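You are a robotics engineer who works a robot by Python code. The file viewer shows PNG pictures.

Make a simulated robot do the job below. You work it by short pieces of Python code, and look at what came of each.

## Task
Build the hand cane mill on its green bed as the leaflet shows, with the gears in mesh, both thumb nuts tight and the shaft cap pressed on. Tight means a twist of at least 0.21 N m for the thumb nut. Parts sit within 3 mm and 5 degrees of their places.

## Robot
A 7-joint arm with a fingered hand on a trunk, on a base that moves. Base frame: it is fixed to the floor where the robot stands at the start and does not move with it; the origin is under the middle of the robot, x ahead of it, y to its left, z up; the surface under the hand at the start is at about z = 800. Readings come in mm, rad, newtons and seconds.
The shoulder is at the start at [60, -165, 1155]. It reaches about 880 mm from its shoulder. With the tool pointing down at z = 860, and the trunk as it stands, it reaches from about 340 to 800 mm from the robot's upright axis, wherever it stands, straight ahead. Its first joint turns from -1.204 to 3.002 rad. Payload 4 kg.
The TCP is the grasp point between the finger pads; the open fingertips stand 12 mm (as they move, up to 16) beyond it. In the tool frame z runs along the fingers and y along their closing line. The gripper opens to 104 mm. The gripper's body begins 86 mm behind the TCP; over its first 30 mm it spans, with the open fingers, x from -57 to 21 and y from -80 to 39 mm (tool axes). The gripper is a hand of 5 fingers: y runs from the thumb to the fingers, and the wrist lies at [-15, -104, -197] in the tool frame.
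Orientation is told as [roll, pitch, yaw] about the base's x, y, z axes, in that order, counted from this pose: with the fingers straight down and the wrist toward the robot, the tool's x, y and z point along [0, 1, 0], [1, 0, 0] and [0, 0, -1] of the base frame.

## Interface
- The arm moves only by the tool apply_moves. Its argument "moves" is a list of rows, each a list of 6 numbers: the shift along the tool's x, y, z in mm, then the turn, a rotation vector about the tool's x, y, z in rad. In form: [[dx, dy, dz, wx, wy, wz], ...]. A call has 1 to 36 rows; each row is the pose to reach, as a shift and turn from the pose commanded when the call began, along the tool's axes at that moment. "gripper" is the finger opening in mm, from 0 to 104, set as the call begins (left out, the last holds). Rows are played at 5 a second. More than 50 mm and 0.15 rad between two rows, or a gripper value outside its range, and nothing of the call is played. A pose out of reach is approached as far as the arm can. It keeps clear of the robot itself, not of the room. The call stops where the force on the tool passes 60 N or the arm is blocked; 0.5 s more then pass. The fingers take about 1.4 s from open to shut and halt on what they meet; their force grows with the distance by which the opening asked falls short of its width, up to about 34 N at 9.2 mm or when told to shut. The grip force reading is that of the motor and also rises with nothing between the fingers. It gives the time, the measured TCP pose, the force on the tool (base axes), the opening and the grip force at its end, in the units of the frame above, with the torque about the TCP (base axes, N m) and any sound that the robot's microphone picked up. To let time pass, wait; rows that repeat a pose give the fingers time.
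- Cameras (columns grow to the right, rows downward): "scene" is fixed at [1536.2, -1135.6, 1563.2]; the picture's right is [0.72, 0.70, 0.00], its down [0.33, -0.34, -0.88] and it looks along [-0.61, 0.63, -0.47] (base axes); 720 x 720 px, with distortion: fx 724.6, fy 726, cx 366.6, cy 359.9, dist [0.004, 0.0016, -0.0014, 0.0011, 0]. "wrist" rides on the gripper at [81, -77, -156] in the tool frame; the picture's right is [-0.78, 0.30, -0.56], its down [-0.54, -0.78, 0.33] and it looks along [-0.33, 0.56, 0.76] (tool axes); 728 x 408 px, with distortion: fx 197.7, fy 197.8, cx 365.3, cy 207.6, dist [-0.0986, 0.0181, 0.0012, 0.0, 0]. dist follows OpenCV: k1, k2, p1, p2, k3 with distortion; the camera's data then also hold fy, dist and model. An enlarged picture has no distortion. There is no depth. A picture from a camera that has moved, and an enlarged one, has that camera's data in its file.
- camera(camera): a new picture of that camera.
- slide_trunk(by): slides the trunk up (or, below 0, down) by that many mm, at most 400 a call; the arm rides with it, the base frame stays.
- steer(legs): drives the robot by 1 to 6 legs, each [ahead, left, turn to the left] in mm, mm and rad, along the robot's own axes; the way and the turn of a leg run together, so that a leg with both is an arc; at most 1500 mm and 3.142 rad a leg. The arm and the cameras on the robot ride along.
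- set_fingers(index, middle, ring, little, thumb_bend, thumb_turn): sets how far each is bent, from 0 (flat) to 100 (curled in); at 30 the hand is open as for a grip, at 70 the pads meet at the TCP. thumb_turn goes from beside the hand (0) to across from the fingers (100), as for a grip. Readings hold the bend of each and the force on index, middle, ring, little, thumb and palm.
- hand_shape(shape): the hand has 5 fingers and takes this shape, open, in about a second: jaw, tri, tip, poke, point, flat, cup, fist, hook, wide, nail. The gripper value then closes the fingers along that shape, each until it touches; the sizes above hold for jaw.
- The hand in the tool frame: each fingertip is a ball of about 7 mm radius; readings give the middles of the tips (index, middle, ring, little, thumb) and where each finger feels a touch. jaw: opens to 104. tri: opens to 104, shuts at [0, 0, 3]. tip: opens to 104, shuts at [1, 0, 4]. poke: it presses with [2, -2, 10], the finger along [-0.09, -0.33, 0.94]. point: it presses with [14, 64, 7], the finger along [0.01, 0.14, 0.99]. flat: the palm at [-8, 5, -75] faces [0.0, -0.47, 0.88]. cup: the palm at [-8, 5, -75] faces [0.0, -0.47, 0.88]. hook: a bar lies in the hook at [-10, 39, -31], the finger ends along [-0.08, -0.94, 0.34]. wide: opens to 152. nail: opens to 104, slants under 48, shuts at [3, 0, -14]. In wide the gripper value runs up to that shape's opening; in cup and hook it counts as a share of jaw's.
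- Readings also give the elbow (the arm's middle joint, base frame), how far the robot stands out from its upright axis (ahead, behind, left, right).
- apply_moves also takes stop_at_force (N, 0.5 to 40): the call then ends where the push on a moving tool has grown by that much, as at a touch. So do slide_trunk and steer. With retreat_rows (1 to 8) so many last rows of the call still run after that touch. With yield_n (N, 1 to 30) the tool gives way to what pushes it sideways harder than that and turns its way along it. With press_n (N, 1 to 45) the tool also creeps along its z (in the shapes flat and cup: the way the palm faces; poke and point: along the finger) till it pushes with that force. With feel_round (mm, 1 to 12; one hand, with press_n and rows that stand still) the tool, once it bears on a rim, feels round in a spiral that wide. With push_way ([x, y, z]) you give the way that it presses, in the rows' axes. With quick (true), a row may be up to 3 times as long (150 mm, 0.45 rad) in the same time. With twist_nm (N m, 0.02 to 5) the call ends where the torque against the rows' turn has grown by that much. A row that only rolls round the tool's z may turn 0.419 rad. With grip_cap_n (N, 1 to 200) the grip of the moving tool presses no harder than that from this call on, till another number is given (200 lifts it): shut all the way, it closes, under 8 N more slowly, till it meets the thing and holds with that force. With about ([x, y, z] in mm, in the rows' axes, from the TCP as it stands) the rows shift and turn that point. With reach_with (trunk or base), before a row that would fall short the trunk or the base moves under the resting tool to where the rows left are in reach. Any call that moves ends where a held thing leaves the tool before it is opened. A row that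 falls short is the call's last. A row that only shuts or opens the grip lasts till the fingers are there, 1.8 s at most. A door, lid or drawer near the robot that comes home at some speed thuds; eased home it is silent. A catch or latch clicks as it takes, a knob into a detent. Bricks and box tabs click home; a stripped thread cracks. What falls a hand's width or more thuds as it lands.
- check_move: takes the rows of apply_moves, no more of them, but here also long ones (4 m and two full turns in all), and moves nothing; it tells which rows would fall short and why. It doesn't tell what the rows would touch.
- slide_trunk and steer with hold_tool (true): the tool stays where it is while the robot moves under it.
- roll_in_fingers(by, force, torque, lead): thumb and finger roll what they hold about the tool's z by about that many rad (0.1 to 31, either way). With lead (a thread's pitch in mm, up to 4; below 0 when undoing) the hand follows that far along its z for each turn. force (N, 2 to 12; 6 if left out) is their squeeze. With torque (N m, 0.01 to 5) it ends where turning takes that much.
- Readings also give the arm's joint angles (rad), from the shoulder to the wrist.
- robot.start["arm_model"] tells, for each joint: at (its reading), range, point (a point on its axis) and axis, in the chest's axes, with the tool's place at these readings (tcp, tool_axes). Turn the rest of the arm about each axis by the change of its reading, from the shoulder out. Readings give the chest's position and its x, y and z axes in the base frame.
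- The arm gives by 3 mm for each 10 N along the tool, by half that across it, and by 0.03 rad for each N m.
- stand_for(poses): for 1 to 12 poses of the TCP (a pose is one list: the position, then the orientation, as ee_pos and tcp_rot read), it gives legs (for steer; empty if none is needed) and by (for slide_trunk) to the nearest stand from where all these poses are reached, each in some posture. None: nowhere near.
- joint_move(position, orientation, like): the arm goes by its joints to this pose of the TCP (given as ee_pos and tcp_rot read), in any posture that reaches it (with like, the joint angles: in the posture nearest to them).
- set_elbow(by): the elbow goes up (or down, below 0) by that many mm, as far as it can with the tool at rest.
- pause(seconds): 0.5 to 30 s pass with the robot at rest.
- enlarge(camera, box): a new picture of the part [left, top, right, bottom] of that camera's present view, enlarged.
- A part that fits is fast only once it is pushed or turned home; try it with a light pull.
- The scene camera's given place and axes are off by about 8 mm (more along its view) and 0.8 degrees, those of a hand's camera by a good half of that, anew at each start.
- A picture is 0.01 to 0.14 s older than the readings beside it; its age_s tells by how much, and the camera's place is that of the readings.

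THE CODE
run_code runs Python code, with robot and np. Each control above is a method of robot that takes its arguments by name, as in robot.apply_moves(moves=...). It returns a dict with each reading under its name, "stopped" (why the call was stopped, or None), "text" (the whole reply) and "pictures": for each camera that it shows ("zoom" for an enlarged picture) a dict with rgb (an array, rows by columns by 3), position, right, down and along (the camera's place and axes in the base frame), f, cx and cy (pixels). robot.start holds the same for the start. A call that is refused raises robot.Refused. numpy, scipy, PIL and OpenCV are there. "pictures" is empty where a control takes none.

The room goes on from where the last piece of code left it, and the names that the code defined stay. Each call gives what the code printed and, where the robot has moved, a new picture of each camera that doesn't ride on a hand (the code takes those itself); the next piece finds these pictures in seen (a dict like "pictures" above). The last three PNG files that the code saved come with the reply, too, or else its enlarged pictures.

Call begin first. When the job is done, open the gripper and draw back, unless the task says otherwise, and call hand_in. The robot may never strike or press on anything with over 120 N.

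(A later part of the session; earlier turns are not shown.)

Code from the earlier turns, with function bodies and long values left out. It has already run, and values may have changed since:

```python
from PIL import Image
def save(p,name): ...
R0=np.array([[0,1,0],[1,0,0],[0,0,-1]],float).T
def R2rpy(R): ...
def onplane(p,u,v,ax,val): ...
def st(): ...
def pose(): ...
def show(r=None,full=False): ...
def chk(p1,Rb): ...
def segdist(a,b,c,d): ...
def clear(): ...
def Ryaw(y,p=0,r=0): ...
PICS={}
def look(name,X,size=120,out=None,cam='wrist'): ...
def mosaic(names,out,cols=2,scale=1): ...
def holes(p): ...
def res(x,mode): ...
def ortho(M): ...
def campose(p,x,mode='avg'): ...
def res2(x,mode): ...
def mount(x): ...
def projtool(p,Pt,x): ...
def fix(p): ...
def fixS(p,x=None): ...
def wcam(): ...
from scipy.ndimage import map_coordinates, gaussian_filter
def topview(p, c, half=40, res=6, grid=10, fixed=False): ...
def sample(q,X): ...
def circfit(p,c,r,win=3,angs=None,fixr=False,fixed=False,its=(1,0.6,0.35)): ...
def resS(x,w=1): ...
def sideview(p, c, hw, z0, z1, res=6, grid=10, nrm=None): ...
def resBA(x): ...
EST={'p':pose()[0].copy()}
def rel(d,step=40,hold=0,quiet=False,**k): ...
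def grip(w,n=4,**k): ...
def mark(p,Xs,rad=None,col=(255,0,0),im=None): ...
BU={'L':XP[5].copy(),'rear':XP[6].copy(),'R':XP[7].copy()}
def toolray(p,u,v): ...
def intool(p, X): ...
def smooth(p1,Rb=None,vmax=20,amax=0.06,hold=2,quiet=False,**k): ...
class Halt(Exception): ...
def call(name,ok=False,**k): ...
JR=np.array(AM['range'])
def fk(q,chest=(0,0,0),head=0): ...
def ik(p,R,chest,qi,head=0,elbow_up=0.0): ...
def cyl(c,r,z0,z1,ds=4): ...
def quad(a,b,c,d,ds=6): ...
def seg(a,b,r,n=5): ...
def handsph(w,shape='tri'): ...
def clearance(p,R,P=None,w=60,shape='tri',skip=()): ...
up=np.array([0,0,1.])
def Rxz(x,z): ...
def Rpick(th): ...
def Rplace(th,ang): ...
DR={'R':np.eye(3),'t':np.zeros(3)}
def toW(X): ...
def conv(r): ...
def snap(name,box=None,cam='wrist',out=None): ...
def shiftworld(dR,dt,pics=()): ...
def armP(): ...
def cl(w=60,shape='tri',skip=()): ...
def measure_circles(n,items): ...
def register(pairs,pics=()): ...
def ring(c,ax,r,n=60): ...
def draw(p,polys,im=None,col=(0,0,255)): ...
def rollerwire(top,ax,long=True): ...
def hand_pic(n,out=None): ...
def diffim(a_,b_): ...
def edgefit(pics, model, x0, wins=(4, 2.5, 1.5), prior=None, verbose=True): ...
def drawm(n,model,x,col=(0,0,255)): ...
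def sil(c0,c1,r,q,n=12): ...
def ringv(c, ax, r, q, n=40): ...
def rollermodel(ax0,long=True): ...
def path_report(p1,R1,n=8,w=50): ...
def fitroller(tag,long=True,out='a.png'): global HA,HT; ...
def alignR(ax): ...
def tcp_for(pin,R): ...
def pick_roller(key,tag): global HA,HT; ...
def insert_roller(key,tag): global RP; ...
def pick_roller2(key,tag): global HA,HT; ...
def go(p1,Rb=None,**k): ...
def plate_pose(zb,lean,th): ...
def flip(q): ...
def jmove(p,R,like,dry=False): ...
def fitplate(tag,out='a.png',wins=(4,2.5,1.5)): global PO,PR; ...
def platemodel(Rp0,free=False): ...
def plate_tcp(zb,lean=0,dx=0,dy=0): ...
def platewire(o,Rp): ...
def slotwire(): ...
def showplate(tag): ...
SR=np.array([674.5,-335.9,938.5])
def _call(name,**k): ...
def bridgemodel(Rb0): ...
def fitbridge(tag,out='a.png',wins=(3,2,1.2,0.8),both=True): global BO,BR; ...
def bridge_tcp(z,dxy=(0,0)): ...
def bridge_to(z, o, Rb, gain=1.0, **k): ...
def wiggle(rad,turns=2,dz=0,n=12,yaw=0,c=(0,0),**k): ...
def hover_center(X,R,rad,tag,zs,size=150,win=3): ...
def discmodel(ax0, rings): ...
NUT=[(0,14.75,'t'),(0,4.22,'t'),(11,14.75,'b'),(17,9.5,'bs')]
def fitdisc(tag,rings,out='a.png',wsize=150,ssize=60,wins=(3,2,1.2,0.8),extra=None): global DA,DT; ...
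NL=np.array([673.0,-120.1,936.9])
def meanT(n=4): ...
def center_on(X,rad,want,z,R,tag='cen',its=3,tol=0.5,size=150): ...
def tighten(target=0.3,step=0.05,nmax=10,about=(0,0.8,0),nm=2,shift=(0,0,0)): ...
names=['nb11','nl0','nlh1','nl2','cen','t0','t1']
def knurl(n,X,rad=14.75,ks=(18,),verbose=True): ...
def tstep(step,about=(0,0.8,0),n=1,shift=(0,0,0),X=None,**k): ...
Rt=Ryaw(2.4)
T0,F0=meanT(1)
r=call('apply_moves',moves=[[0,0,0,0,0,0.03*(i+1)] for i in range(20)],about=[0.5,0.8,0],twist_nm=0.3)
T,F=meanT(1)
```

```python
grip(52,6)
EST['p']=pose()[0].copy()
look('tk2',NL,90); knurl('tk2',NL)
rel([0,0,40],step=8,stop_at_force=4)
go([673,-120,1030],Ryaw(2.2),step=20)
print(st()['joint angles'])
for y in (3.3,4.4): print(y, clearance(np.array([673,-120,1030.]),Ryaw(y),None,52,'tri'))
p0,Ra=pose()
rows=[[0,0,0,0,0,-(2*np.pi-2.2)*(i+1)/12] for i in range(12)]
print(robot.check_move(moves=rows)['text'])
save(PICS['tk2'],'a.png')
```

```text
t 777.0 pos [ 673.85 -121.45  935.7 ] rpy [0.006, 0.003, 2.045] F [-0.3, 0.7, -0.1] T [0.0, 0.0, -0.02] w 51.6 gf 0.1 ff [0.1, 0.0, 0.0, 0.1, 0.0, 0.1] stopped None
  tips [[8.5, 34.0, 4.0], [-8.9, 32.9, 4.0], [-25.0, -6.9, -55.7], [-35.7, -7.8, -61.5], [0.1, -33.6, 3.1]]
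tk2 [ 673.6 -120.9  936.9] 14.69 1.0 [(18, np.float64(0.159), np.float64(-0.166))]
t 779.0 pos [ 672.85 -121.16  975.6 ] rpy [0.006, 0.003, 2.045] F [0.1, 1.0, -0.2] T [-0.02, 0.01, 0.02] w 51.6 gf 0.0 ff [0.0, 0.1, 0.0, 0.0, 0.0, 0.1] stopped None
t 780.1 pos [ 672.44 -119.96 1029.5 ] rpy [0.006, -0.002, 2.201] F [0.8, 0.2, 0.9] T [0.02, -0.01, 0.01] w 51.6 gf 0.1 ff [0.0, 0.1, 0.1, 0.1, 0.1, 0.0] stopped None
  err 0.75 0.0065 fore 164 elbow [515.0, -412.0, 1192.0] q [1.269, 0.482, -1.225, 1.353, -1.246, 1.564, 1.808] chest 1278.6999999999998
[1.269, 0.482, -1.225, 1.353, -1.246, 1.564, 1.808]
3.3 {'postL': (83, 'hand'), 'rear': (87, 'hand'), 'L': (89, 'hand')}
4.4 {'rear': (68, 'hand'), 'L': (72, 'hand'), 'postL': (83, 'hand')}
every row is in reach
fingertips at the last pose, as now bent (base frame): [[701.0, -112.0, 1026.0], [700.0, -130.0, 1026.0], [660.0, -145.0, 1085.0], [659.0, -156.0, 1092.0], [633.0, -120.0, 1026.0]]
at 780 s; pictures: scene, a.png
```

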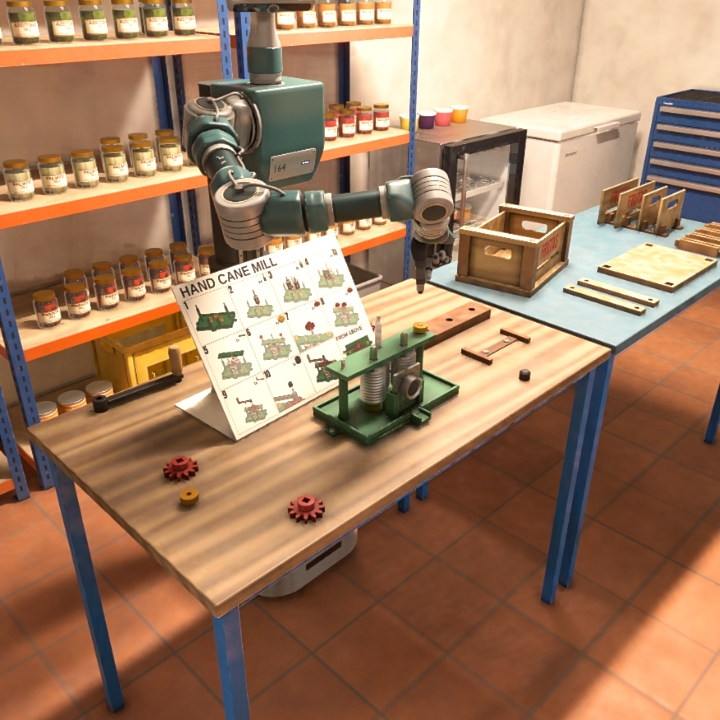

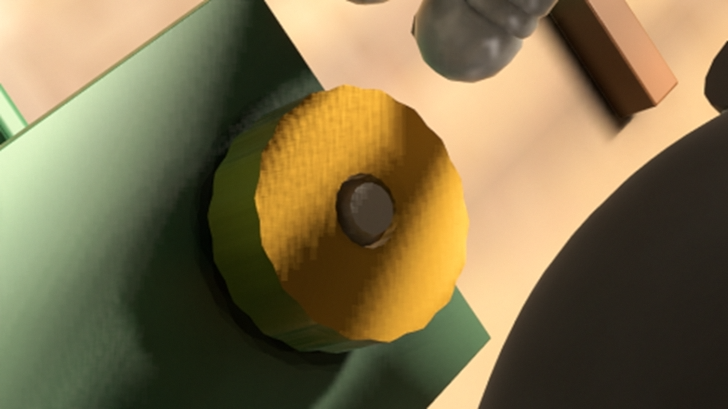

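```python
NLPH=-0.166
N=32; rows=[[0,0,0,0,0,-(2*np.pi-2.2)*(1-np.cos(np.pi*(i+1)/N))/2] for i in range(N)]
r=call('apply_moves',moves=rows+[rows[-1]]*2,stop_at_force=8); show(); print(clear())
NA=np.array([668,-680,818.5])
for yaw in (0,-0.4,-0.8):
    print(yaw, robot.stand_for(poses=[list(DR['R'].T@(np.array(P)-DR['t']))+R2rpy(Ryaw(yaw)).tolist() for P in ([668,-680,817],[668,-680,1000],[674,-336,1000],[674,-336,935])])['text'])
look('s',[640,-660,815],120,cam='scene',out='a.png');
```

```text
t 787.1 pos [ 671.83 -118.57 1029.8 ] rpy [-0.004, 0.001, -0.001] F [1.2, 0.2, -0.3] T [0.0, -0.02, 0.02] w 51.6 gf 0.1 ff [0.0, 0.0, 0.0, 0.0, 0.1, 0.0] stopped None
{'elbow': [513.0, -412.0, 1372.0], 'wrist': [568.0, -133.0, 1227.0], 'fore': 233, 'upper': 271, 'q': [1.908, 0.473, -2.121, 2.018, -2.169, 1.136, -1.361], 'chestz': np.float64(1279.7999999999997)}
0 legs: [[75.0, -75.0, 0.0]]
by: 0.0
-0.4 legs: [[0.0, -75.0, 0.0]]
by: 0.0
-0.8 legs: []
by: -100.0
at 787 s; pictures: scene, a.png
```

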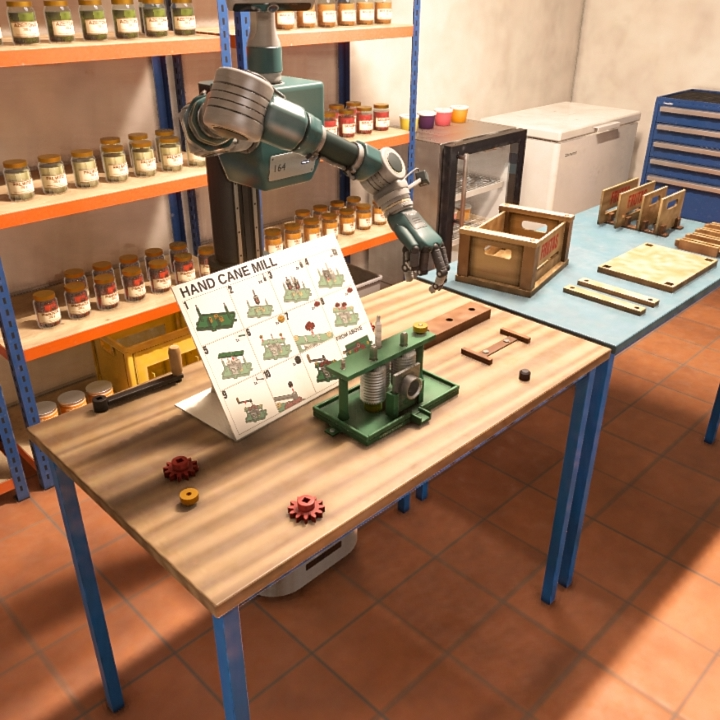

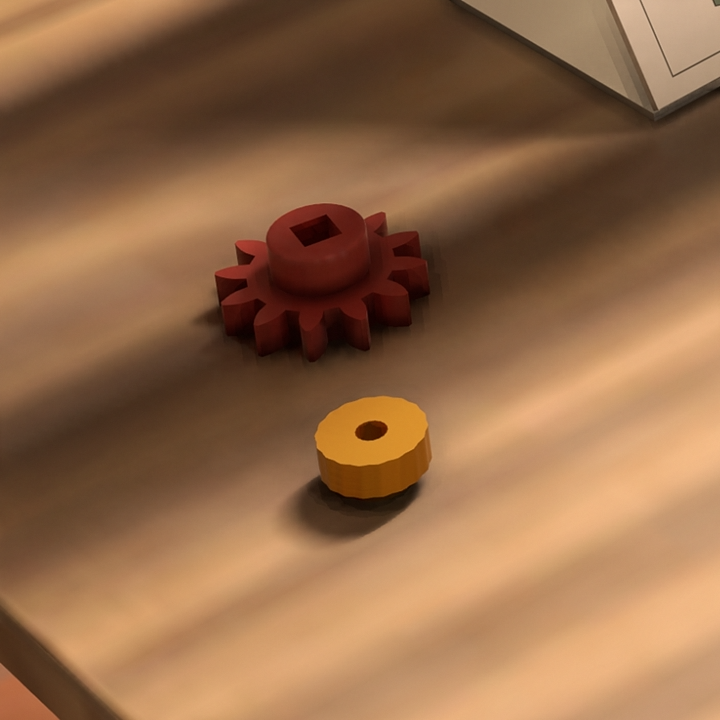

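```python
print(JR.T)
qc=np.array(st()['joint angles'])
tg=[('nutA',[668,-680,817],-0.5),('gearA',[590,-645,820],-0.5),('gearB',[824,-558,820],-0.3),('SR',[674.5,-336,935],0),('SR',[674.5,-336,935],-0.8),('rear',[659,-228,945],0),('L',[688,-186,945],0),('rearhi',[659,-228,1030],0)]
for b in [(150,-250,1280),(120,-280,1280),(170,-330,1300),(100,-330,1250)]:
    print(b); q=qc.copy()
    for n,P,y in tg:
        q,e,PP=ik(np.array(P,float),Ryaw(y),b,[1.6,0.7,-1.8,1.8,-2.0,1.0,-1.2],0.018)
        print('  ',n,y,q.round(2).tolist(),round(e,1),PP[3].round(),clearance(np.array(P,float),Ryaw(y),PP,55,'tri',skip=('table','bridge','gearB','postR','rear','L','R')))
```

```text
[[-1.15 -0.4  -2.57  0.03 -2.86 -2.01 -3.  ]
 [ 2.97  2.57  2.57  2.51  2.86  2.01  3.  ]]
(150, -250, 1280)
   nutA -0.5 [1.49, 0.54, -1.68, 0.13, -1.59, 0.33, -2.95] 191.0 [ 513. -564. 1254.] {'leaf': (115, 'hand'), 'bed': (229, 'cam'), 'plate': (297, 'cam')}
   gearA -0.5 [1.43, 0.55, -1.67, 0.15, -1.58, 0.42, -2.95] 140.9 [ 510. -568. 1238.] {'leaf': (47, 'cam'), 'bed': (213, 'cam'), 'plate': (302, 'cam')}
   gearB -0.3 [1.56, 0.29, -1.84, 0.12, -1.76, 0.22, -2.62] 249.3 [ 542. -486. 1271.] {'leaf': (157, 'upper'), 'bed': (159, 'cam'), 'plate': (179, 'cam')}
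   SR 0 [1.62, -0.05, -1.87, 0.12, -1.52, 0.57, -2.78] 154.4 [ 548. -371. 1292.] {'plate': (65, 'hand'), 'slots': (80, 'hand'), 'bed': (97, 'hand')}
   SR -0.8 [1.53, 0.37, -1.9, 0.12, -1.81, 0.85, -2.16] 94.1 [ 535. -511. 1260.] {'plate': (91, 'hand'), 'bed': (97, 'hand'), 'slots': (99, 'hand')}
   rear 0 [1.62, -0.14, -1.73, 0.12, -1.82, 0.64, -2.52] 156.5 [ 542. -339. 1295.] {'plate': (48, 'hand'), 'slots': (77, 'hand'), 'postL': (87, 'hand')}
   L 0 [1.64, -0.16, -1.69, 0.12, -1.94, 0.63, -2.4] 180.1 [ 540. -331. 1301.] {'plate': (32, 'hand'), 'postL': (55, 'hand'), 'slots': (69, 'hand')}
   rearhi 0 [1.73, -0.13, -1.7, 0.12, -1.76, 0.74, -2.59] 161.9 [ 539. -343. 1331.] {'postL': (121, 'hand'), 'plate': (122, 'hand'), 'leaf': (158, 'hand')}
(120, -280, 1280)
   nutA -0.5 [1.51, 0.5, -1.8, 0.12, -1.6, 0.31, -2.8] 199.2 [ 489. -583. 1257.] {'leaf': (115, 'hand'), 'bed': (229, 'cam'), 'plate': (297, 'cam')}
   gearA -0.5 [1.45, 0.5, -1.79, 0.12, -1.52, 0.4, -2.86] 149.2 [ 487. -583. 1241.] {'leaf': (47, 'cam'), 'bed': (213, 'cam'), 'plate': (302, 'cam')}
   gearB -0.3 [1.56, 0.27, -1.82, 0.12, -2.0, 0.22, -2.36] 262.3 [ 514. -507. 1274.] {'leaf': (157, 'upper'), 'bed': (159, 'cam'), 'plate': (179, 'cam')}
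   SR 0 [1.64, -0.07, -1.82, 0.12, -1.64, 0.55, -2.68] 175.7 [ 516. -394. 1299.] {'plate': (65, 'hand'), 'slots': (80, 'hand'), 'bed': (97, 'hand')}
   SR -0.8 [1.54, 0.33, -1.91, 0.12, -1.85, 0.87, -2.07] 106.7 [ 509. -529. 1263.] {'plate': (91, 'hand'), 'bed': (97, 'hand'), 'slots': (99, 'hand')}
   rear 0 [1.64, -0.15, -1.72, 0.12, -1.89, 0.62, -2.43] 179.0 [ 511. -365. 1302.] {'plate': (48, 'hand'), 'slots': (77, 'hand'), 'postL': (87, 'hand')}
   L 0 [1.66, -0.18, -1.7, 0.12, -2.01, 0.61, -2.3] 202.3 [ 509. -358. 1307.] {'plate': (32, 'hand'), 'postL': (55, 'hand'), 'slots': (69, 'hand')}
   rearhi 0 [1.75, -0.14, -1.7, 0.12, -1.81, 0.72, -2.5] 185.2 [ 508. -369. 1337.] {'postL': (121, 'hand'), 'plate': (122, 'hand'), 'leaf': (158, 'hand')}
(170, -330, 1300)
   nutA -0.5 [1.45, 0.47, -1.97, 0.12, -1.45, 0.35, -2.74] 162.3 [ 540. -625. 1256.] {'leaf': (115, 'hand'), 'bed': (229, 'cam'), 'plate': (297, 'cam')}
   gearA -0.5 [1.38, 0.47, -1.9, 0.12, -1.44, 0.43, -2.8] 111.9 [ 537. -624. 1236.] {'leaf': (47, 'cam'), 'bed': (213, 'cam'), 'plate': (302, 'cam')}
   gearB -0.3 [1.52, 0.23, -1.92, 0.12, -1.91, 0.28, -2.31] 230.3 [ 565. -547. 1278.] {'bed': (159, 'cam'), 'leaf': (169, 'upper'), 'plate': (179, 'cam')}
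   SR 0 [1.58, -0.12, -1.77, 0.12, -1.77, 0.59, -2.56] 149.7 [ 564. -426. 1301.] {'plate': (65, 'hand'), 'slots': (80, 'hand'), 'bed': (97, 'hand')}
   SR -0.8 [1.47, 0.26, -1.89, 0.12, -1.85, 0.89, -2.07] 71.6 [ 562. -555. 1261.] {'plate': (91, 'hand'), 'bed': (97, 'hand'), 'slots': (99, 'hand')}
   rear 0 [1.58, -0.22, -1.64, 0.12, -2.03, 0.67, -2.33] 156.7 [ 556. -394. 1304.] {'plate': (48, 'hand'), 'slots': (77, 'hand'), 'postL': (87, 'hand')}
   L 0 [1.6, -0.24, -1.68, 0.12, -2.08, 0.66, -2.21] 181.2 [ 554. -387. 1310.] {'plate': (32, 'hand'), 'postL': (55, 'hand'), 'slots': (69, 'hand')}
   rearhi 0 [1.69, -0.2, -1.66, 0.12, -1.91, 0.77, -2.41] 160.1 [ 555. -398. 1340.] {'postL': (121, 'hand'), 'plate': (122, 'hand'), 'leaf': (158, 'hand')}
(100, -330, 1250)
   nutA -0.5 [1.55, 0.46, -1.83, 0.12, -1.7, 0.38, -2.64] 197.6 [ 476. -619. 1239.] {'leaf': (115, 'hand'), 'bed': (229, 'cam'), 'plate': (297, 'cam')}
   gearA -0.5 [1.5, 0.45, -1.82, 0.12, -1.61, 0.47, -2.72] 146.7 [ 475. -617. 1223.] {'leaf': (47, 'cam'), 'bed': (213, 'cam'), 'plate': (302, 'cam')}
   gearB -0.3 [1.6, 0.23, -1.82, 0.12, -2.11, 0.28, -2.21] 268.4 [ 496. -546. 1257.] {'leaf': (138, 'upper'), 'bed': (159, 'cam'), 'plate': (179, 'cam')}
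   SR 0 [1.69, -0.1, -1.77, 0.12, -1.76, 0.58, -2.56] 194.4 [ 493. -433. 1286.] {'plate': (65, 'hand'), 'slots': (80, 'hand'), 'bed': (97, 'hand')}
   SR -0.8 [1.57, 0.28, -1.87, 0.12, -1.9, 0.94, -2.02] 111.0 [ 493. -560. 1244.] {'plate': (91, 'hand'), 'bed': (97, 'hand'), 'slots': (99, 'hand')}
   rear 0 [1.68, -0.18, -1.58, 0.12, -2.07, 0.66, -2.32] 199.9 [ 487. -406. 1287.] {'plate': (48, 'hand'), 'slots': (77, 'hand'), 'postL': (87, 'hand')}
   L 0 [1.7, -0.2, -1.7, 0.12, -2.05, 0.65, -2.19] 223.4 [ 485. -400. 1291.] {'plate': (32, 'hand'), 'postL': (55, 'hand'), 'slots': (69, 'hand')}
   rearhi 0 [1.79, -0.16, -1.62, 0.12, -1.94, 0.75, -2.39] 208.5 [ 483. -413. 1322.] {'postL': (121, 'hand'), 'plate': (122, 'hand'), 'leaf': (158, 'hand')}
at 787 s; pictures: none, as the robot has not moved
```

```python
am=robot.start['arm_model']; print(am if not isinstance(am,dict) else {k:(v if k!='joints' else '...') for k,v in am.items()})
T0=np.array(am['tcp'],float)
r=st(); ax=np.array(r['chest axes']); print(fk(np.array(r['joint angles']),r['chest position'],np.arctan2(ax[0,1],ax[0,0]))[0], pose()[0])
for b in [(150,-250,1280),(120,-280,1280),(170,-330,1300),(100,-330,1250)]:
    print(b)
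    for n,P,y in tg:
        q,e,PP=ik(np.array(P,float),Ryaw(y),b,[1.6,0.7,-1.8,1.8,-2.0,1.0,-1.2],0.018)
        print('  ',n,y,q.round(2).tolist(),round(e,1),PP[3].round(),clearance(np.array(P,float),Ryaw(y),PP,55,'tri')['leaf'] if 'leaf' in clearance(np.array(P,float),Ryaw(y),PP,55,'tri') else '')
```

```text
{'at': [2.02092, 0.35675, -1.40429, 1.69367, -1.74306, 1.68826, -1.8305], 'range': [[-1.15192, 2.96706], [-0.40143, 2.56563], [-2.56563, 2.56563], [0.03491, 2.51327], [-2.86234, 2.86234], [-2.00713, 2.00713], [-3.00197, 3.00197]], 'point': [[56.9, -93.3, 0.2], [56.9, -163.3, 0.3], [142.8, -198.9, 42.2], [348.1, -263.4, 145.8], [378.9, -169.7, 179.9], [407.7, 39.2, 233.4], [440.9, 39.2, 189.6]], 'axis': [[0.0, -1.0, 0.0014], [0.4375, -0.0013, -0.8992], [0.8426, -0.3486, 0.4105], [-0.4835, -0.154, 0.8617], [0.1321, 0.9603, 0.2458], [-0.7697, 0.2557, -0.585], [0.6048, -0.0014, -0.7963]], 'slides': [False, False, False, False, False, False, False], 'tcp': [512.9, 53.9, 36.5], 'tool_axes': [[-0.0001, 1.0, -0.0018], [1.0, 0.0001, 0.0038], [0.0038, -0.0018, -1.0]]}
[ 669.67 -117.87 1032.66] [ 671.83 -118.57 1029.8 ]
(150, -250, 1280)
   nutA -0.5 [1.32, 1.19, -2.1, 1.53, -2.63, 0.62, -1.46] 0.0 [ 350. -719. 1236.] (112, 'fore')
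   gearA -0.5 [0.33, 1.33, -1.01, 1.84, -2.81, 0.84, -1.58] 0.0 [ 257. -738. 1193.] (47, 'cam')
   gearB -0.3 [1.36, 0.7, -2.11, 1.07, -2.21, 0.52, -1.81] 0.0 [ 476. -613. 1213.] 
   SR 0 [1.59, 0.73, -2.08, 1.99, -2.5, 1.06, -1.48] 0.0 [ 478. -622. 1276.] 
   SR -0.8 [1.57, 0.49, -2.04, 1.84, -2.21, 1.54, -0.82] 0.0 [ 521. -551. 1273.] 
   rear 0 [1.6, 0.43, -2.04, 1.93, -2.41, 1.21, -1.31] 0.0 [ 529. -531. 1281.] 
   L 0 [1.59, 0.29, -2.02, 1.76, -2.34, 1.18, -1.35] 0.0 [ 542. -487. 1280.] 
   rearhi 0 [1.77, 0.47, -1.96, 2.01, -2.21, 1.27, -1.4] 0.0 [ 520. -543. 1334.] 
(120, -280, 1280)
   nutA -0.5 [1.33, 1.09, -2.1, 1.49, -2.58, 0.66, -1.45] 0.0 [ 351. -733. 1231.] (112, 'fore')
   gearA -0.5 [1.29, 1.23, -2.1, 1.81, -2.8, 0.83, -1.27] 0.0 [ 308. -755. 1236.] (47, 'cam')
   gearB -0.3 [1.32, 0.58, -2.06, 0.92, -2.11, 0.54, -1.91] 0.0 [ 465. -610. 1200.] (105, 'upper')
   SR 0 [1.59, 0.62, -2.06, 1.86, -2.43, 1.04, -1.49] 0.0 [ 471. -619. 1278.] 
   SR -0.8 [1.57, 0.38, -2.02, 1.69, -2.16, 1.51, -0.87] 0.0 [ 504. -547. 1272.] 
   rear 0 [1.6, 0.33, -2.03, 1.78, -2.35, 1.17, -1.36] 0.0 [ 509. -529. 1281.] 
   L 0 [1.58, 0.19, -2.01, 1.59, -2.28, 1.13, -1.42] 0.0 [ 518. -484. 1277.] 
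   rearhi 0 [1.75, 0.37, -1.95, 1.86, -2.17, 1.23, -1.44] 0.0 [ 501. -541. 1333.] 
(170, -330, 1300)
   nutA -0.5 [1.26, 1.11, -2.1, 1.69, -2.78, 0.82, -1.23] 0.0 [ 392. -786. 1240.] (112, 'fore')
   gearA -0.5 [1.27, 1.18, -2.14, 1.93, -2.81, 0.98, -1.17] 21.8 [ 371. -797. 1247.] (47, 'cam')
   gearB -0.3 [1.32, 0.62, -2.1, 1.2, -2.42, 0.66, -1.54] 0.0 [ 509. -671. 1222.] 
   SR 0 [1.53, 0.5, -2.07, 1.95, -2.51, 1.18, -1.31] 0.0 [ 539. -633. 1281.] 
   SR -0.8 [1.52, 0.26, -2.02, 1.74, -2.16, 1.6, -0.7] 0.0 [ 563. -558. 1274.] 
   rear 0 [1.54, 0.18, -2.03, 1.81, -2.39, 1.29, -1.21] 0.0 [ 568. -531. 1282.] 
   L 0 [1.53, 0.07, -2.01, 1.62, -2.32, 1.24, -1.28] 0.0 [ 570. -490. 1280.] 
   rearhi 0 [1.69, 0.23, -1.92, 1.9, -2.22, 1.35, -1.28] 0.0 [ 565. -545. 1335.] 
(100, -330, 1250)
   nutA -0.5 [1.41, 1.03, -2.1, 1.57, -2.52, 0.8, -1.45] 0.0 [ 351. -771. 1211.] (112, 'fore')
   gearA -0.5 [1.38, 1.15, -2.1, 1.88, -2.71, 0.97, -1.28] 0.0 [ 315. -793. 1212.] (47, 'cam')
   gearB -0.3 [1.37, 0.51, -2.03, 0.93, -2.09, 0.64, -1.91] 0.0 [ 460. -636. 1180.] (101, 'upper')
   SR 0 [1.64, 0.48, -2.02, 1.77, -2.31, 1.07, -1.51] 0.0 [ 473. -626. 1264.] 
   SR -0.8 [1.61, 0.25, -1.98, 1.56, -2.06, 1.54, -0.91] 0.0 [ 495. -551. 1256.] 
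   rear 0 [1.64, 0.19, -1.98, 1.64, -2.23, 1.18, -1.42] 0.0 [ 498. -533. 1266.] 
   L 0 [1.6, 0.07, -1.94, 1.43, -2.18, 1.16, -1.51] 0.0 [ 500. -490. 1254.] 
   rearhi 0 [1.78, 0.23, -1.89, 1.69, -2.06, 1.25, -1.51] 0.0 [ 490. -544. 1316.]
at 787 s; pictures: none, as the robot has not moved
```

```python
go([700,-120,1070],R0,step=20)
r=call('steer',legs=[[-52,-200,0]]); show(); print(r['robot x, y, heading'], r['chest position'])
call('slide_trunk',by=-20); show()
go([660,-300,1030],R0,step=20,stop_at_force=5)
p=snap('w0'); 
im=mark(p,[NL],14.75); im=mark(p,[SR],4,im=im); im=mark(p,[[BU['rear'][0],BU['rear'][1],989]],3.5,im=im); Image.fromarray(im).save('a.png')
```

```text
t 788.2 pos [ 699.14 -120.09 1070.5 ] rpy [0.001, -0.001, -0.001] F [-0.1, -0.1, 0.6] T [0.02, 0.01, 0.01] w 51.6 gf 0.0 ff [0.1, 0.0, 0.0, 0.1, 0.1, 0.0] stopped None
  err 1.0 0.0015 fore 281 elbow [505.0, -415.0, 1391.0] q [1.986, 0.482, -2.091, 1.943, -2.04, 1.103, -1.489] chest 1278.6999999999998
t 790.5 pos [ 651.1 -316.5 1070.2] rpy [0.003, -0.001, -0.003] F [-0.2, -1.0, 0.1] T [0.03, 0.01, -0.03] w 51.6 gf 0.0 ff [0.1, 0.1, 0.0, 0.1, 0.0, 0.0] stopped None
[93.6, -309.8, 0.016] [103.8859753838328, -315.62883150052056, 1277.5999999999997]
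t 791.4 pos [ 650.22 -319.31 1052.8 ] rpy [0.001, -0.003, -0.003] F [0.3, -0.2, 0.2] T [-0.02, 0.03, -0.02] w 51.6 gf 0.0 ff [0.1, 0.0, 0.1, 0.0, 0.1, 0.0] stopped None
t 793.2 pos [ 661.98 -297.63 1027.6 ] rpy [0.003, -0.001, -0.003] F [-0.6, 0.3, -0.5] T [0.02, -0.03, 0.03] w 51.6 gf 0.0 ff [0.1, 0.0, 0.1, 0.1, 0.0, 0.2] stopped None
  err 3.91 0.0041 fore 219 elbow [472.0, -593.0, 1359.0] q [1.925, 0.415, -2.096, 1.873, -2.079, 1.089, -1.459] chest 1258.1999999999998
at 793 s; pictures: scene, a.png
```

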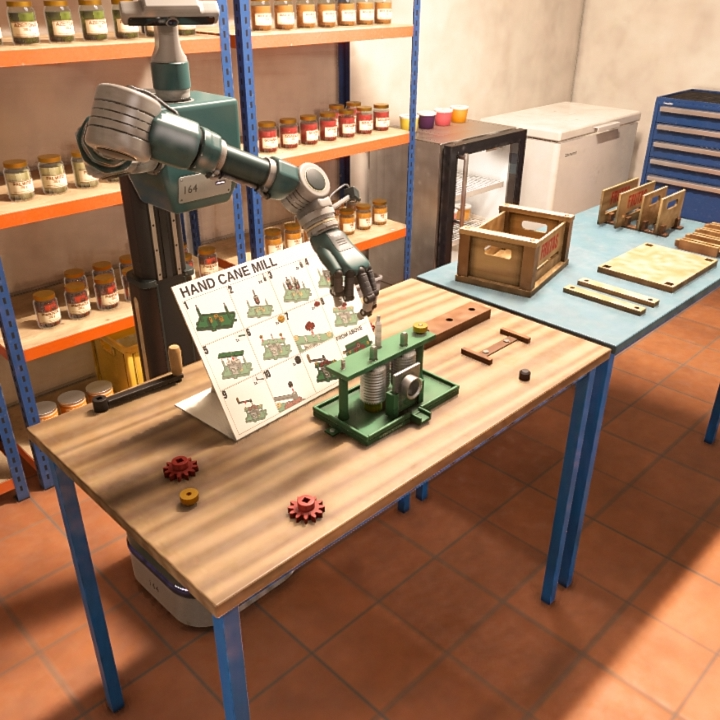

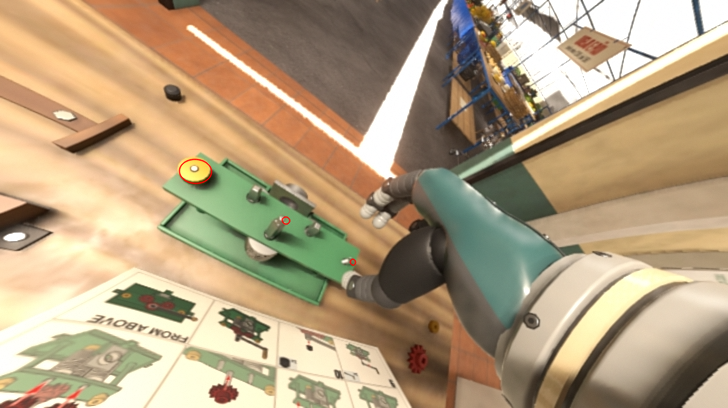

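```python
go([674,-336,1000],R0,step=10,stop_at_force=4)
p=look('r0',SR,70); p2=look('r1',NL,70)
mosaic([mark(p,[SR],2.9),mark(p2,[NL],14.75),topview(p,SR,15,12,5),topview(p2,NL,25,8,5)],'a.png')
```

```text
t 795.8 pos [ 674.23 -336.76  999.2 ] rpy [-0.002, 0.005, 0.008] F [0.2, -0.3, 0.7] T [-0.01, -0.02, 0.04] w 51.6 gf 0.1 ff [0.0, 0.1, 0.0, 0.0, 0.1, 0.1] stopped None
  err 1.13 0.01 fore 207 elbow [461.0, -618.0, 1339.0] q [1.88, 0.496, -2.145, 1.859, -2.145, 1.019, -1.506] chest 1258.1999999999998
at 796 s; pictures: scene, a.png
```

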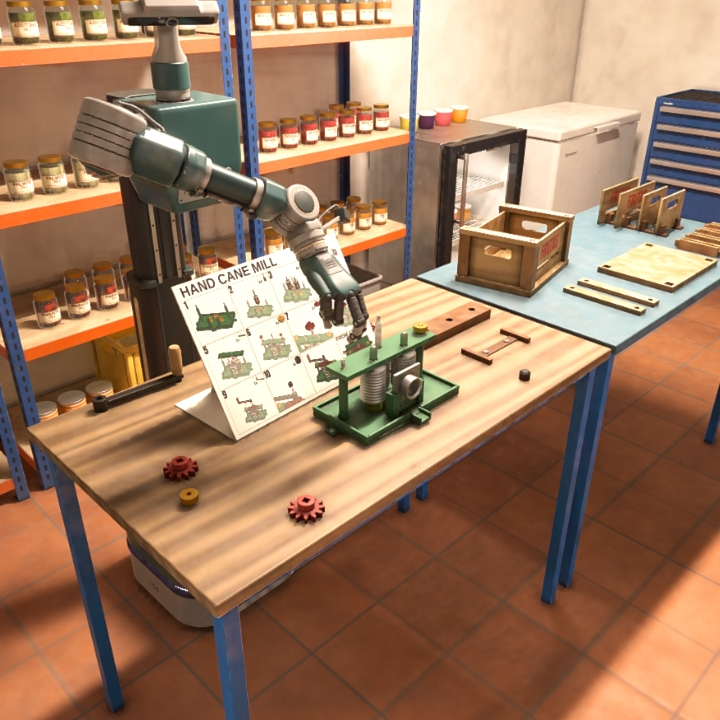

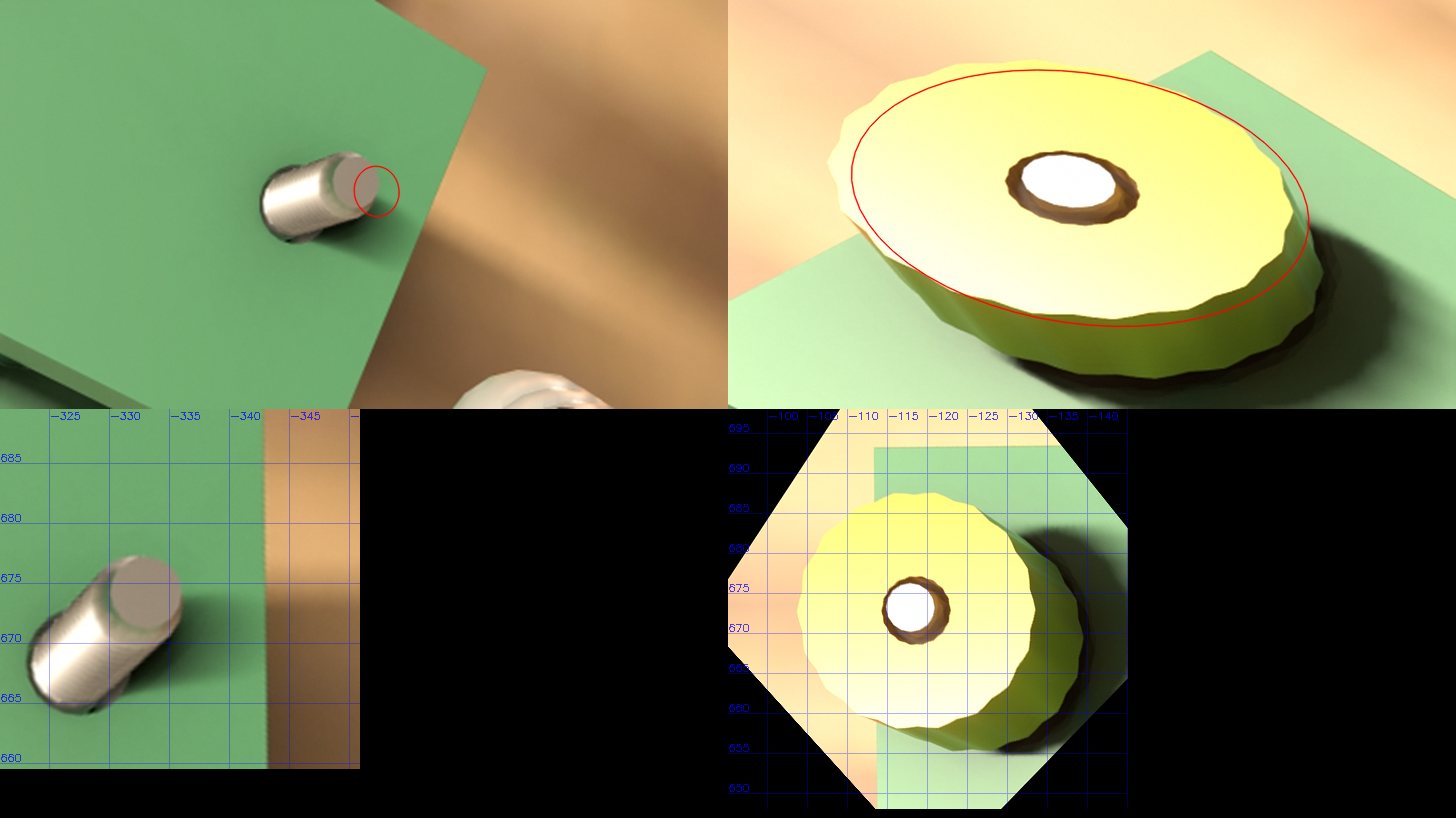

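```python
c1,r1,q1=circfit(PICS['r0'],[674.2,-333.1,938.5],2.9,0.7); c2,r2,q2=circfit(PICS['r1'],[672.8,-118.6,936.9],14.75,1.5); print(c1,r1,q1,c2,r2,q2)
NL=np.array([673.2,-120.8,936.9])
register([(c1,SR),(c2,NL)],['r0','r1'])
Rn=Ryaw(-0.4)
call('hand_shape',shape='tip'); grip(50,2,grip_cap_n=200)
print(chk([680,-660,960],Rn))
smooth([690,-520,1000],Ryaw(-0.2),vmax=25)
smooth([670,-680,920],Rn,vmax=25); print(cl(50,'tip'))
NA=np.array([668,-680,818.5]); GA=np.array([590,-645,826.])
p=look('na0',NA,110); p2=look('ga0',GA,110)
mosaic([mark(p,[NA],14.75),mark(p2,[GA],14),topview(p,NA,30,6,10),topview(p2,GA,45,4,10)],'a.png')
```

```text
[ 674.21 -333.09  938.5 ] 2.9410090960665687 1.0 [ 672.81 -118.63  936.9 ] 14.674492736625165 1.0
reg theta -0.0005 shift at centre [ 0.34 -2.49] rms 0.2252631068824744
t 798.5 pos [ 674.32 -339.15  999.4 ] rpy [-0.002, 0.005, 0.008] F [0.7, 0.1, -1.1] T [-0.01, -0.02, 0.0] w 48.6 gf 0.0 ff [0.0, 0.1, 0.0, 0.0, 0.0, 0.0] stopped None
  tips [[-0.4, 32.0, 4.5], [-8.9, -4.1, -47.1], [-25.0, -6.9, -55.7], [-35.7, -7.8, -61.5], [0.5, -31.7, 2.7]]
every row is in reach
fingertips at the last pose, as now bent (base frame): [[699.0, -671.0, 956.0], [662.0, -665.0, 1007.0], [653.0, -678.0, 1015.0], [648.0, -688.0, 1022.0], [640.0, -645.0, 957.0]]
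t 801.4 pos [ 690.89 -518.65  999.6 ] rpy [0.004, -0.006, -0.203] F [0.1, -1.0, -0.3] T [0.0, -0.02, 0.0] w 48.6 gf 0.0 ff [0.1, 0.1, 0.1, 0.1, 0.1, 0.0] stopped None
  err 1.67 0.0078 fore 203 elbow [382.0, -737.0, 1313.0] q [1.859, 0.922, -2.136, 1.881, -2.206, 1.009, -1.693] chest 1259.6999999999998
t 804.3 pos [ 666.55 -679.8   921.  ] rpy [0.0, 0.005, -0.4] F [-0.4, -1.0, 0.3] T [0.0, 0.04, 0.01] w 48.6 gf 0.1 ff [0.1, 0.0, 0.0, 0.0, 0.1, 0.0] stopped None
  err 3.6 0.005 fore 199 elbow [314.0, -786.0, 1263.0] q [1.684, 1.196, -2.142, 1.744, -2.337, 0.848, -1.752] chest 1259.1999999999998
{'table': (106, 'hand'), 'leaf': (152, 'fore'), 'gearB': (176, 'hand')}
at 804 s; pictures: scene, a.png
```

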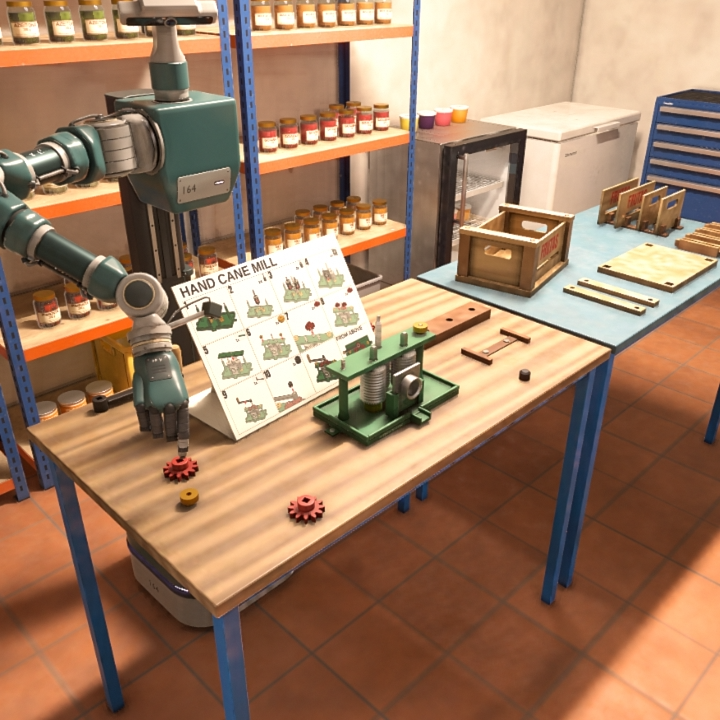

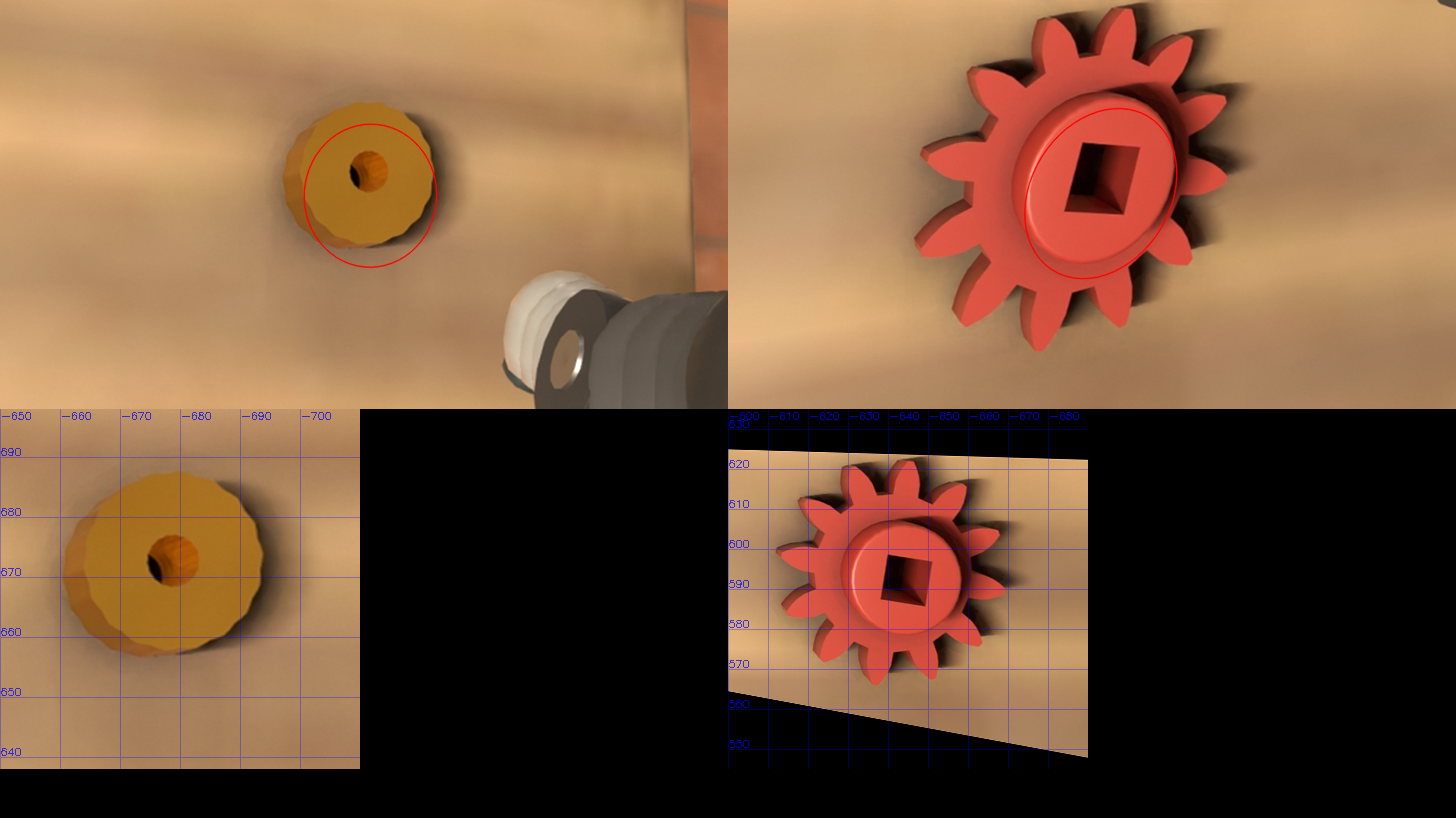

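```python
NA=np.array([672.7,-678.8,818.5]); GA=np.array([592.2,-644.5,826.])
grip(44,2)
c,t=hover_center(NA,Rn,14.75,'nah',[880,845])
r=go([c[0],c[1],830],Rn,step=5,stop_at_force=3,quiet=True)
c,t=center_on(c,14.75,(0,-0.5),817.0,Rn,its=4,tol=0.6)
print(cl(44,'tip'),clear())
look('b',NA-[0,0,8],60,cam='scene'); mosaic([mark(PICS['cen'],[c],14.75),'b'],'a.png')
```

```text
t 805.2 pos [ 666.65 -679.6   921.2 ] rpy [0.0, 0.003, -0.4] F [-0.2, 0.2, -0.6] T [0.03, 0.01, 0.02] w 44.4 gf 0.1 ff [0.0, 0.0, 0.1, 0.0, 0.1, 0.0] stopped None
  tips [[-0.3, 28.5, 3.7], [-8.9, -4.1, -47.1], [-25.0, -6.9, -55.7], [-36.6, -8.0, -61.5], [0.0, -30.3, 4.0]]
[ 672.63 -678.42  818.5 ] 14.69 0.96 tool [ 1.52  0.74 60.19]
[ 673.45 -677.5   818.5 ] 14.69 0.92 tool [ 1.58  1.36 26.83]
[ 673.25 -679.19  818.5 ] 14.72 0.93 tool [-0.35 -0.18 11.88] d [  0.16  -0.45 -13.7 ]
[ 673.08 -677.7   818.5 ] 14.64 0.93 tool [-0.09 -0.2  -2.05] d [ 0.24 -0.2   0.4 ]
{'table': (2, 'hand'), 'leaf': (115, 'cam'), 'gearB': (133, 'hand')} {'elbow': [354.0, -760.0, 1222.0], 'wrist': [574.0, -651.0, 1014.0], 'fore': 181, 'upper': 264, 'q': [1.417, 1.044, -2.133, 1.532, -2.534, 0.682, -1.524], 'chestz': np.float64(1262.0999999999997)}
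at 813 s; pictures: scene, a.png
```

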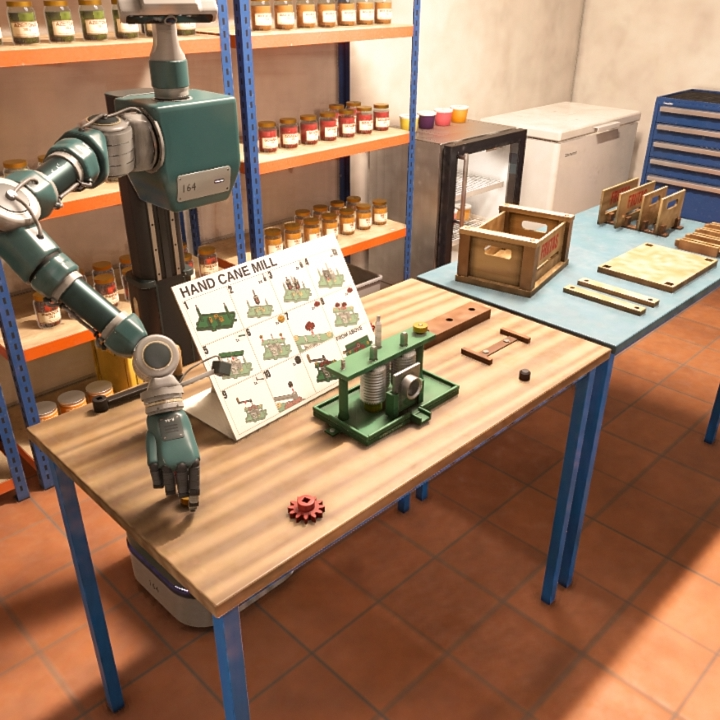

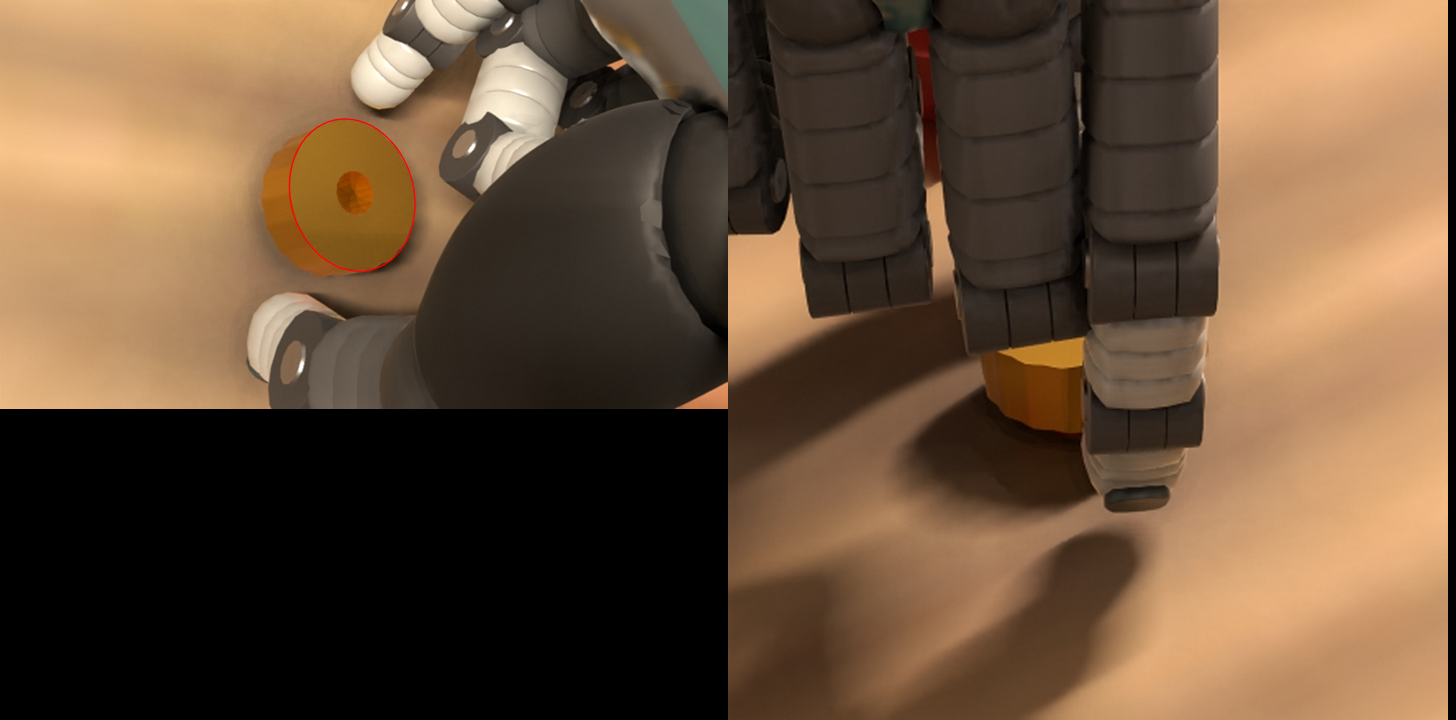

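```python
grip(0,8,grip_cap_n=9)
rel([0,0,25],step=5,hold=2)
DT=np.array([0,-0.5,-2.0]); DA=np.array([0,0,-1.])
top,ax=fitdisc('na1',NUT,'a.png'); print(st()['touch'],st()['fingertips'])
```

```text
t 815.5 pos [ 674.03 -677.25  815.9 ] rpy [-0.0, 0.007, -0.399] F [-0.1, 0.6, 0.6] T [0.04, 0.01, -0.02] w 27.6 gf 8.7 ff [7.0, 0.1, 0.0, 0.0, 7.3, 0.1] stopped None
  tips [[0.2, 20.3, 3.2], [-8.9, -1.9, -58.4], [-24.6, -5.5, -65.1], [-37.2, -5.5, -69.9], [-0.1, -19.3, 2.5]]
t 817.3 pos [ 673.24 -678.86  840.8 ] rpy [-0.0, 0.007, -0.399] F [0.2, 0.0, -0.7] T [-0.01, 0.01, 0.0] w 27.6 gf 8.5 ff [6.9, 0.0, 0.0, 0.0, 6.9, 0.0] stopped None
fit [ 673.69 -678.7   844.71   -1.74    3.24] n 225 inl 0.86
top [ 673.69 -678.7   844.71] axis [0.024, -0.035, 0.999] | in hand [ 0.32  0.33 -3.91] [-0.023, 0.029, -0.999]
[[-1.6, 16.7, 2.5], None, None, None, [1.3, -12.7, 1.7]] [[0.2, 20.3, 3.2], [-8.9, -1.9, -58.4], [-24.5, -4.1, -66.3], [-37.2, -5.5, -69.9], [-0.1, -19.5, 2.2]]
at 817 s; pictures: scene, a.png
```

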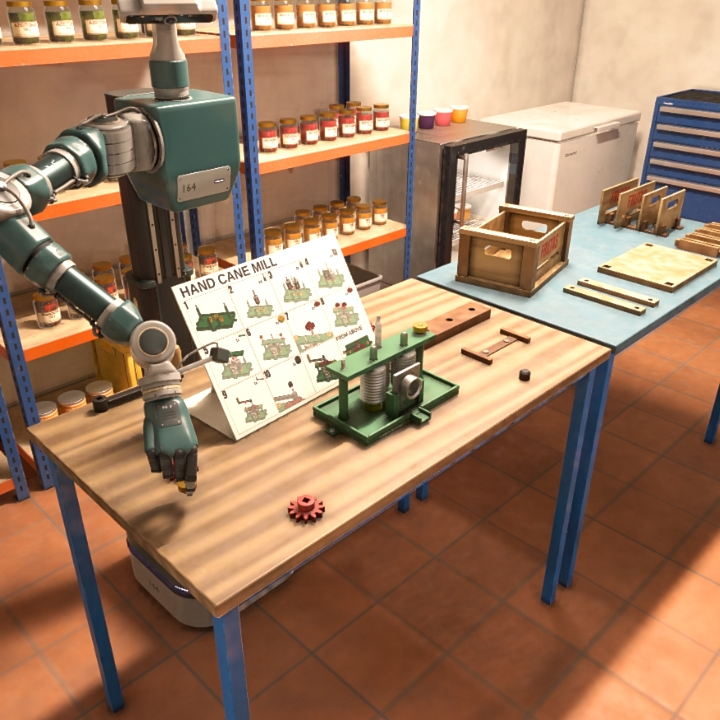

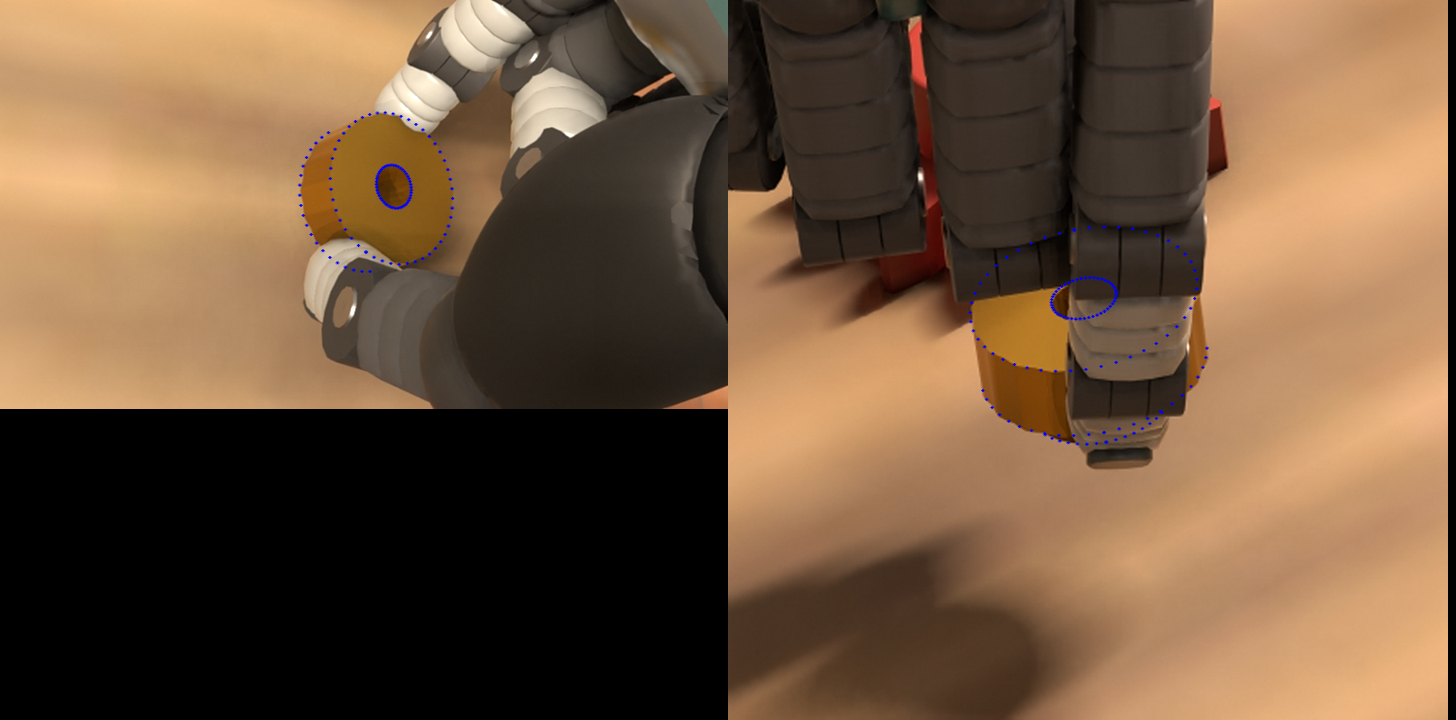

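```python
smooth([680,-640,930],Rn,vmax=15,quiet=True)
smooth([680,-450,985],Ryaw(-0.1),vmax=15,quiet=True); print(st()['finger forces'],st()['width'])
smooth([674.5,-336,975],R0,vmax=12)
stud=[ring(SR,up,2.9),ring(SR-[0,0,1.1],up,4.0),ring(SR-[0,0,10],up,4.0)]
top,ax=fitdisc('na2',NUT,'a.png',extra=stud); print(top-17*ax-SR)
```

```text
[7.3, 0.0, 0.0, 0.0, 7.3, 0.0] 27.1
t 828.4 pos [ 674.7  -336.44  974.9 ] rpy [-0.002, 0.003, 0.003] F [0.0, -0.1, -0.9] T [0.0, 0.0, 0.0] w 27.3 gf 8.9 ff [7.3, 0.0, 0.1, 0.0, 7.2, 0.2] stopped None
  err 0.49 0.0047 fore 188 elbow [466.0, -634.0, 1281.0] q [1.649, 0.55, -1.943, 1.836, -2.283, 1.143, -1.583] chest 1263.6999999999998
fit [ 675.29 -335.87  976.75    4.9     1.59] n 242 inl 0.81
top [ 675.29 -335.87  976.75] axis [-0.017, -0.037, 0.999] | in hand [ 0.57  0.59 -1.86] [-0.039, -0.02, -0.999]
[ 1.08  0.66 21.27]
at 828 s; pictures: scene, a.png
```

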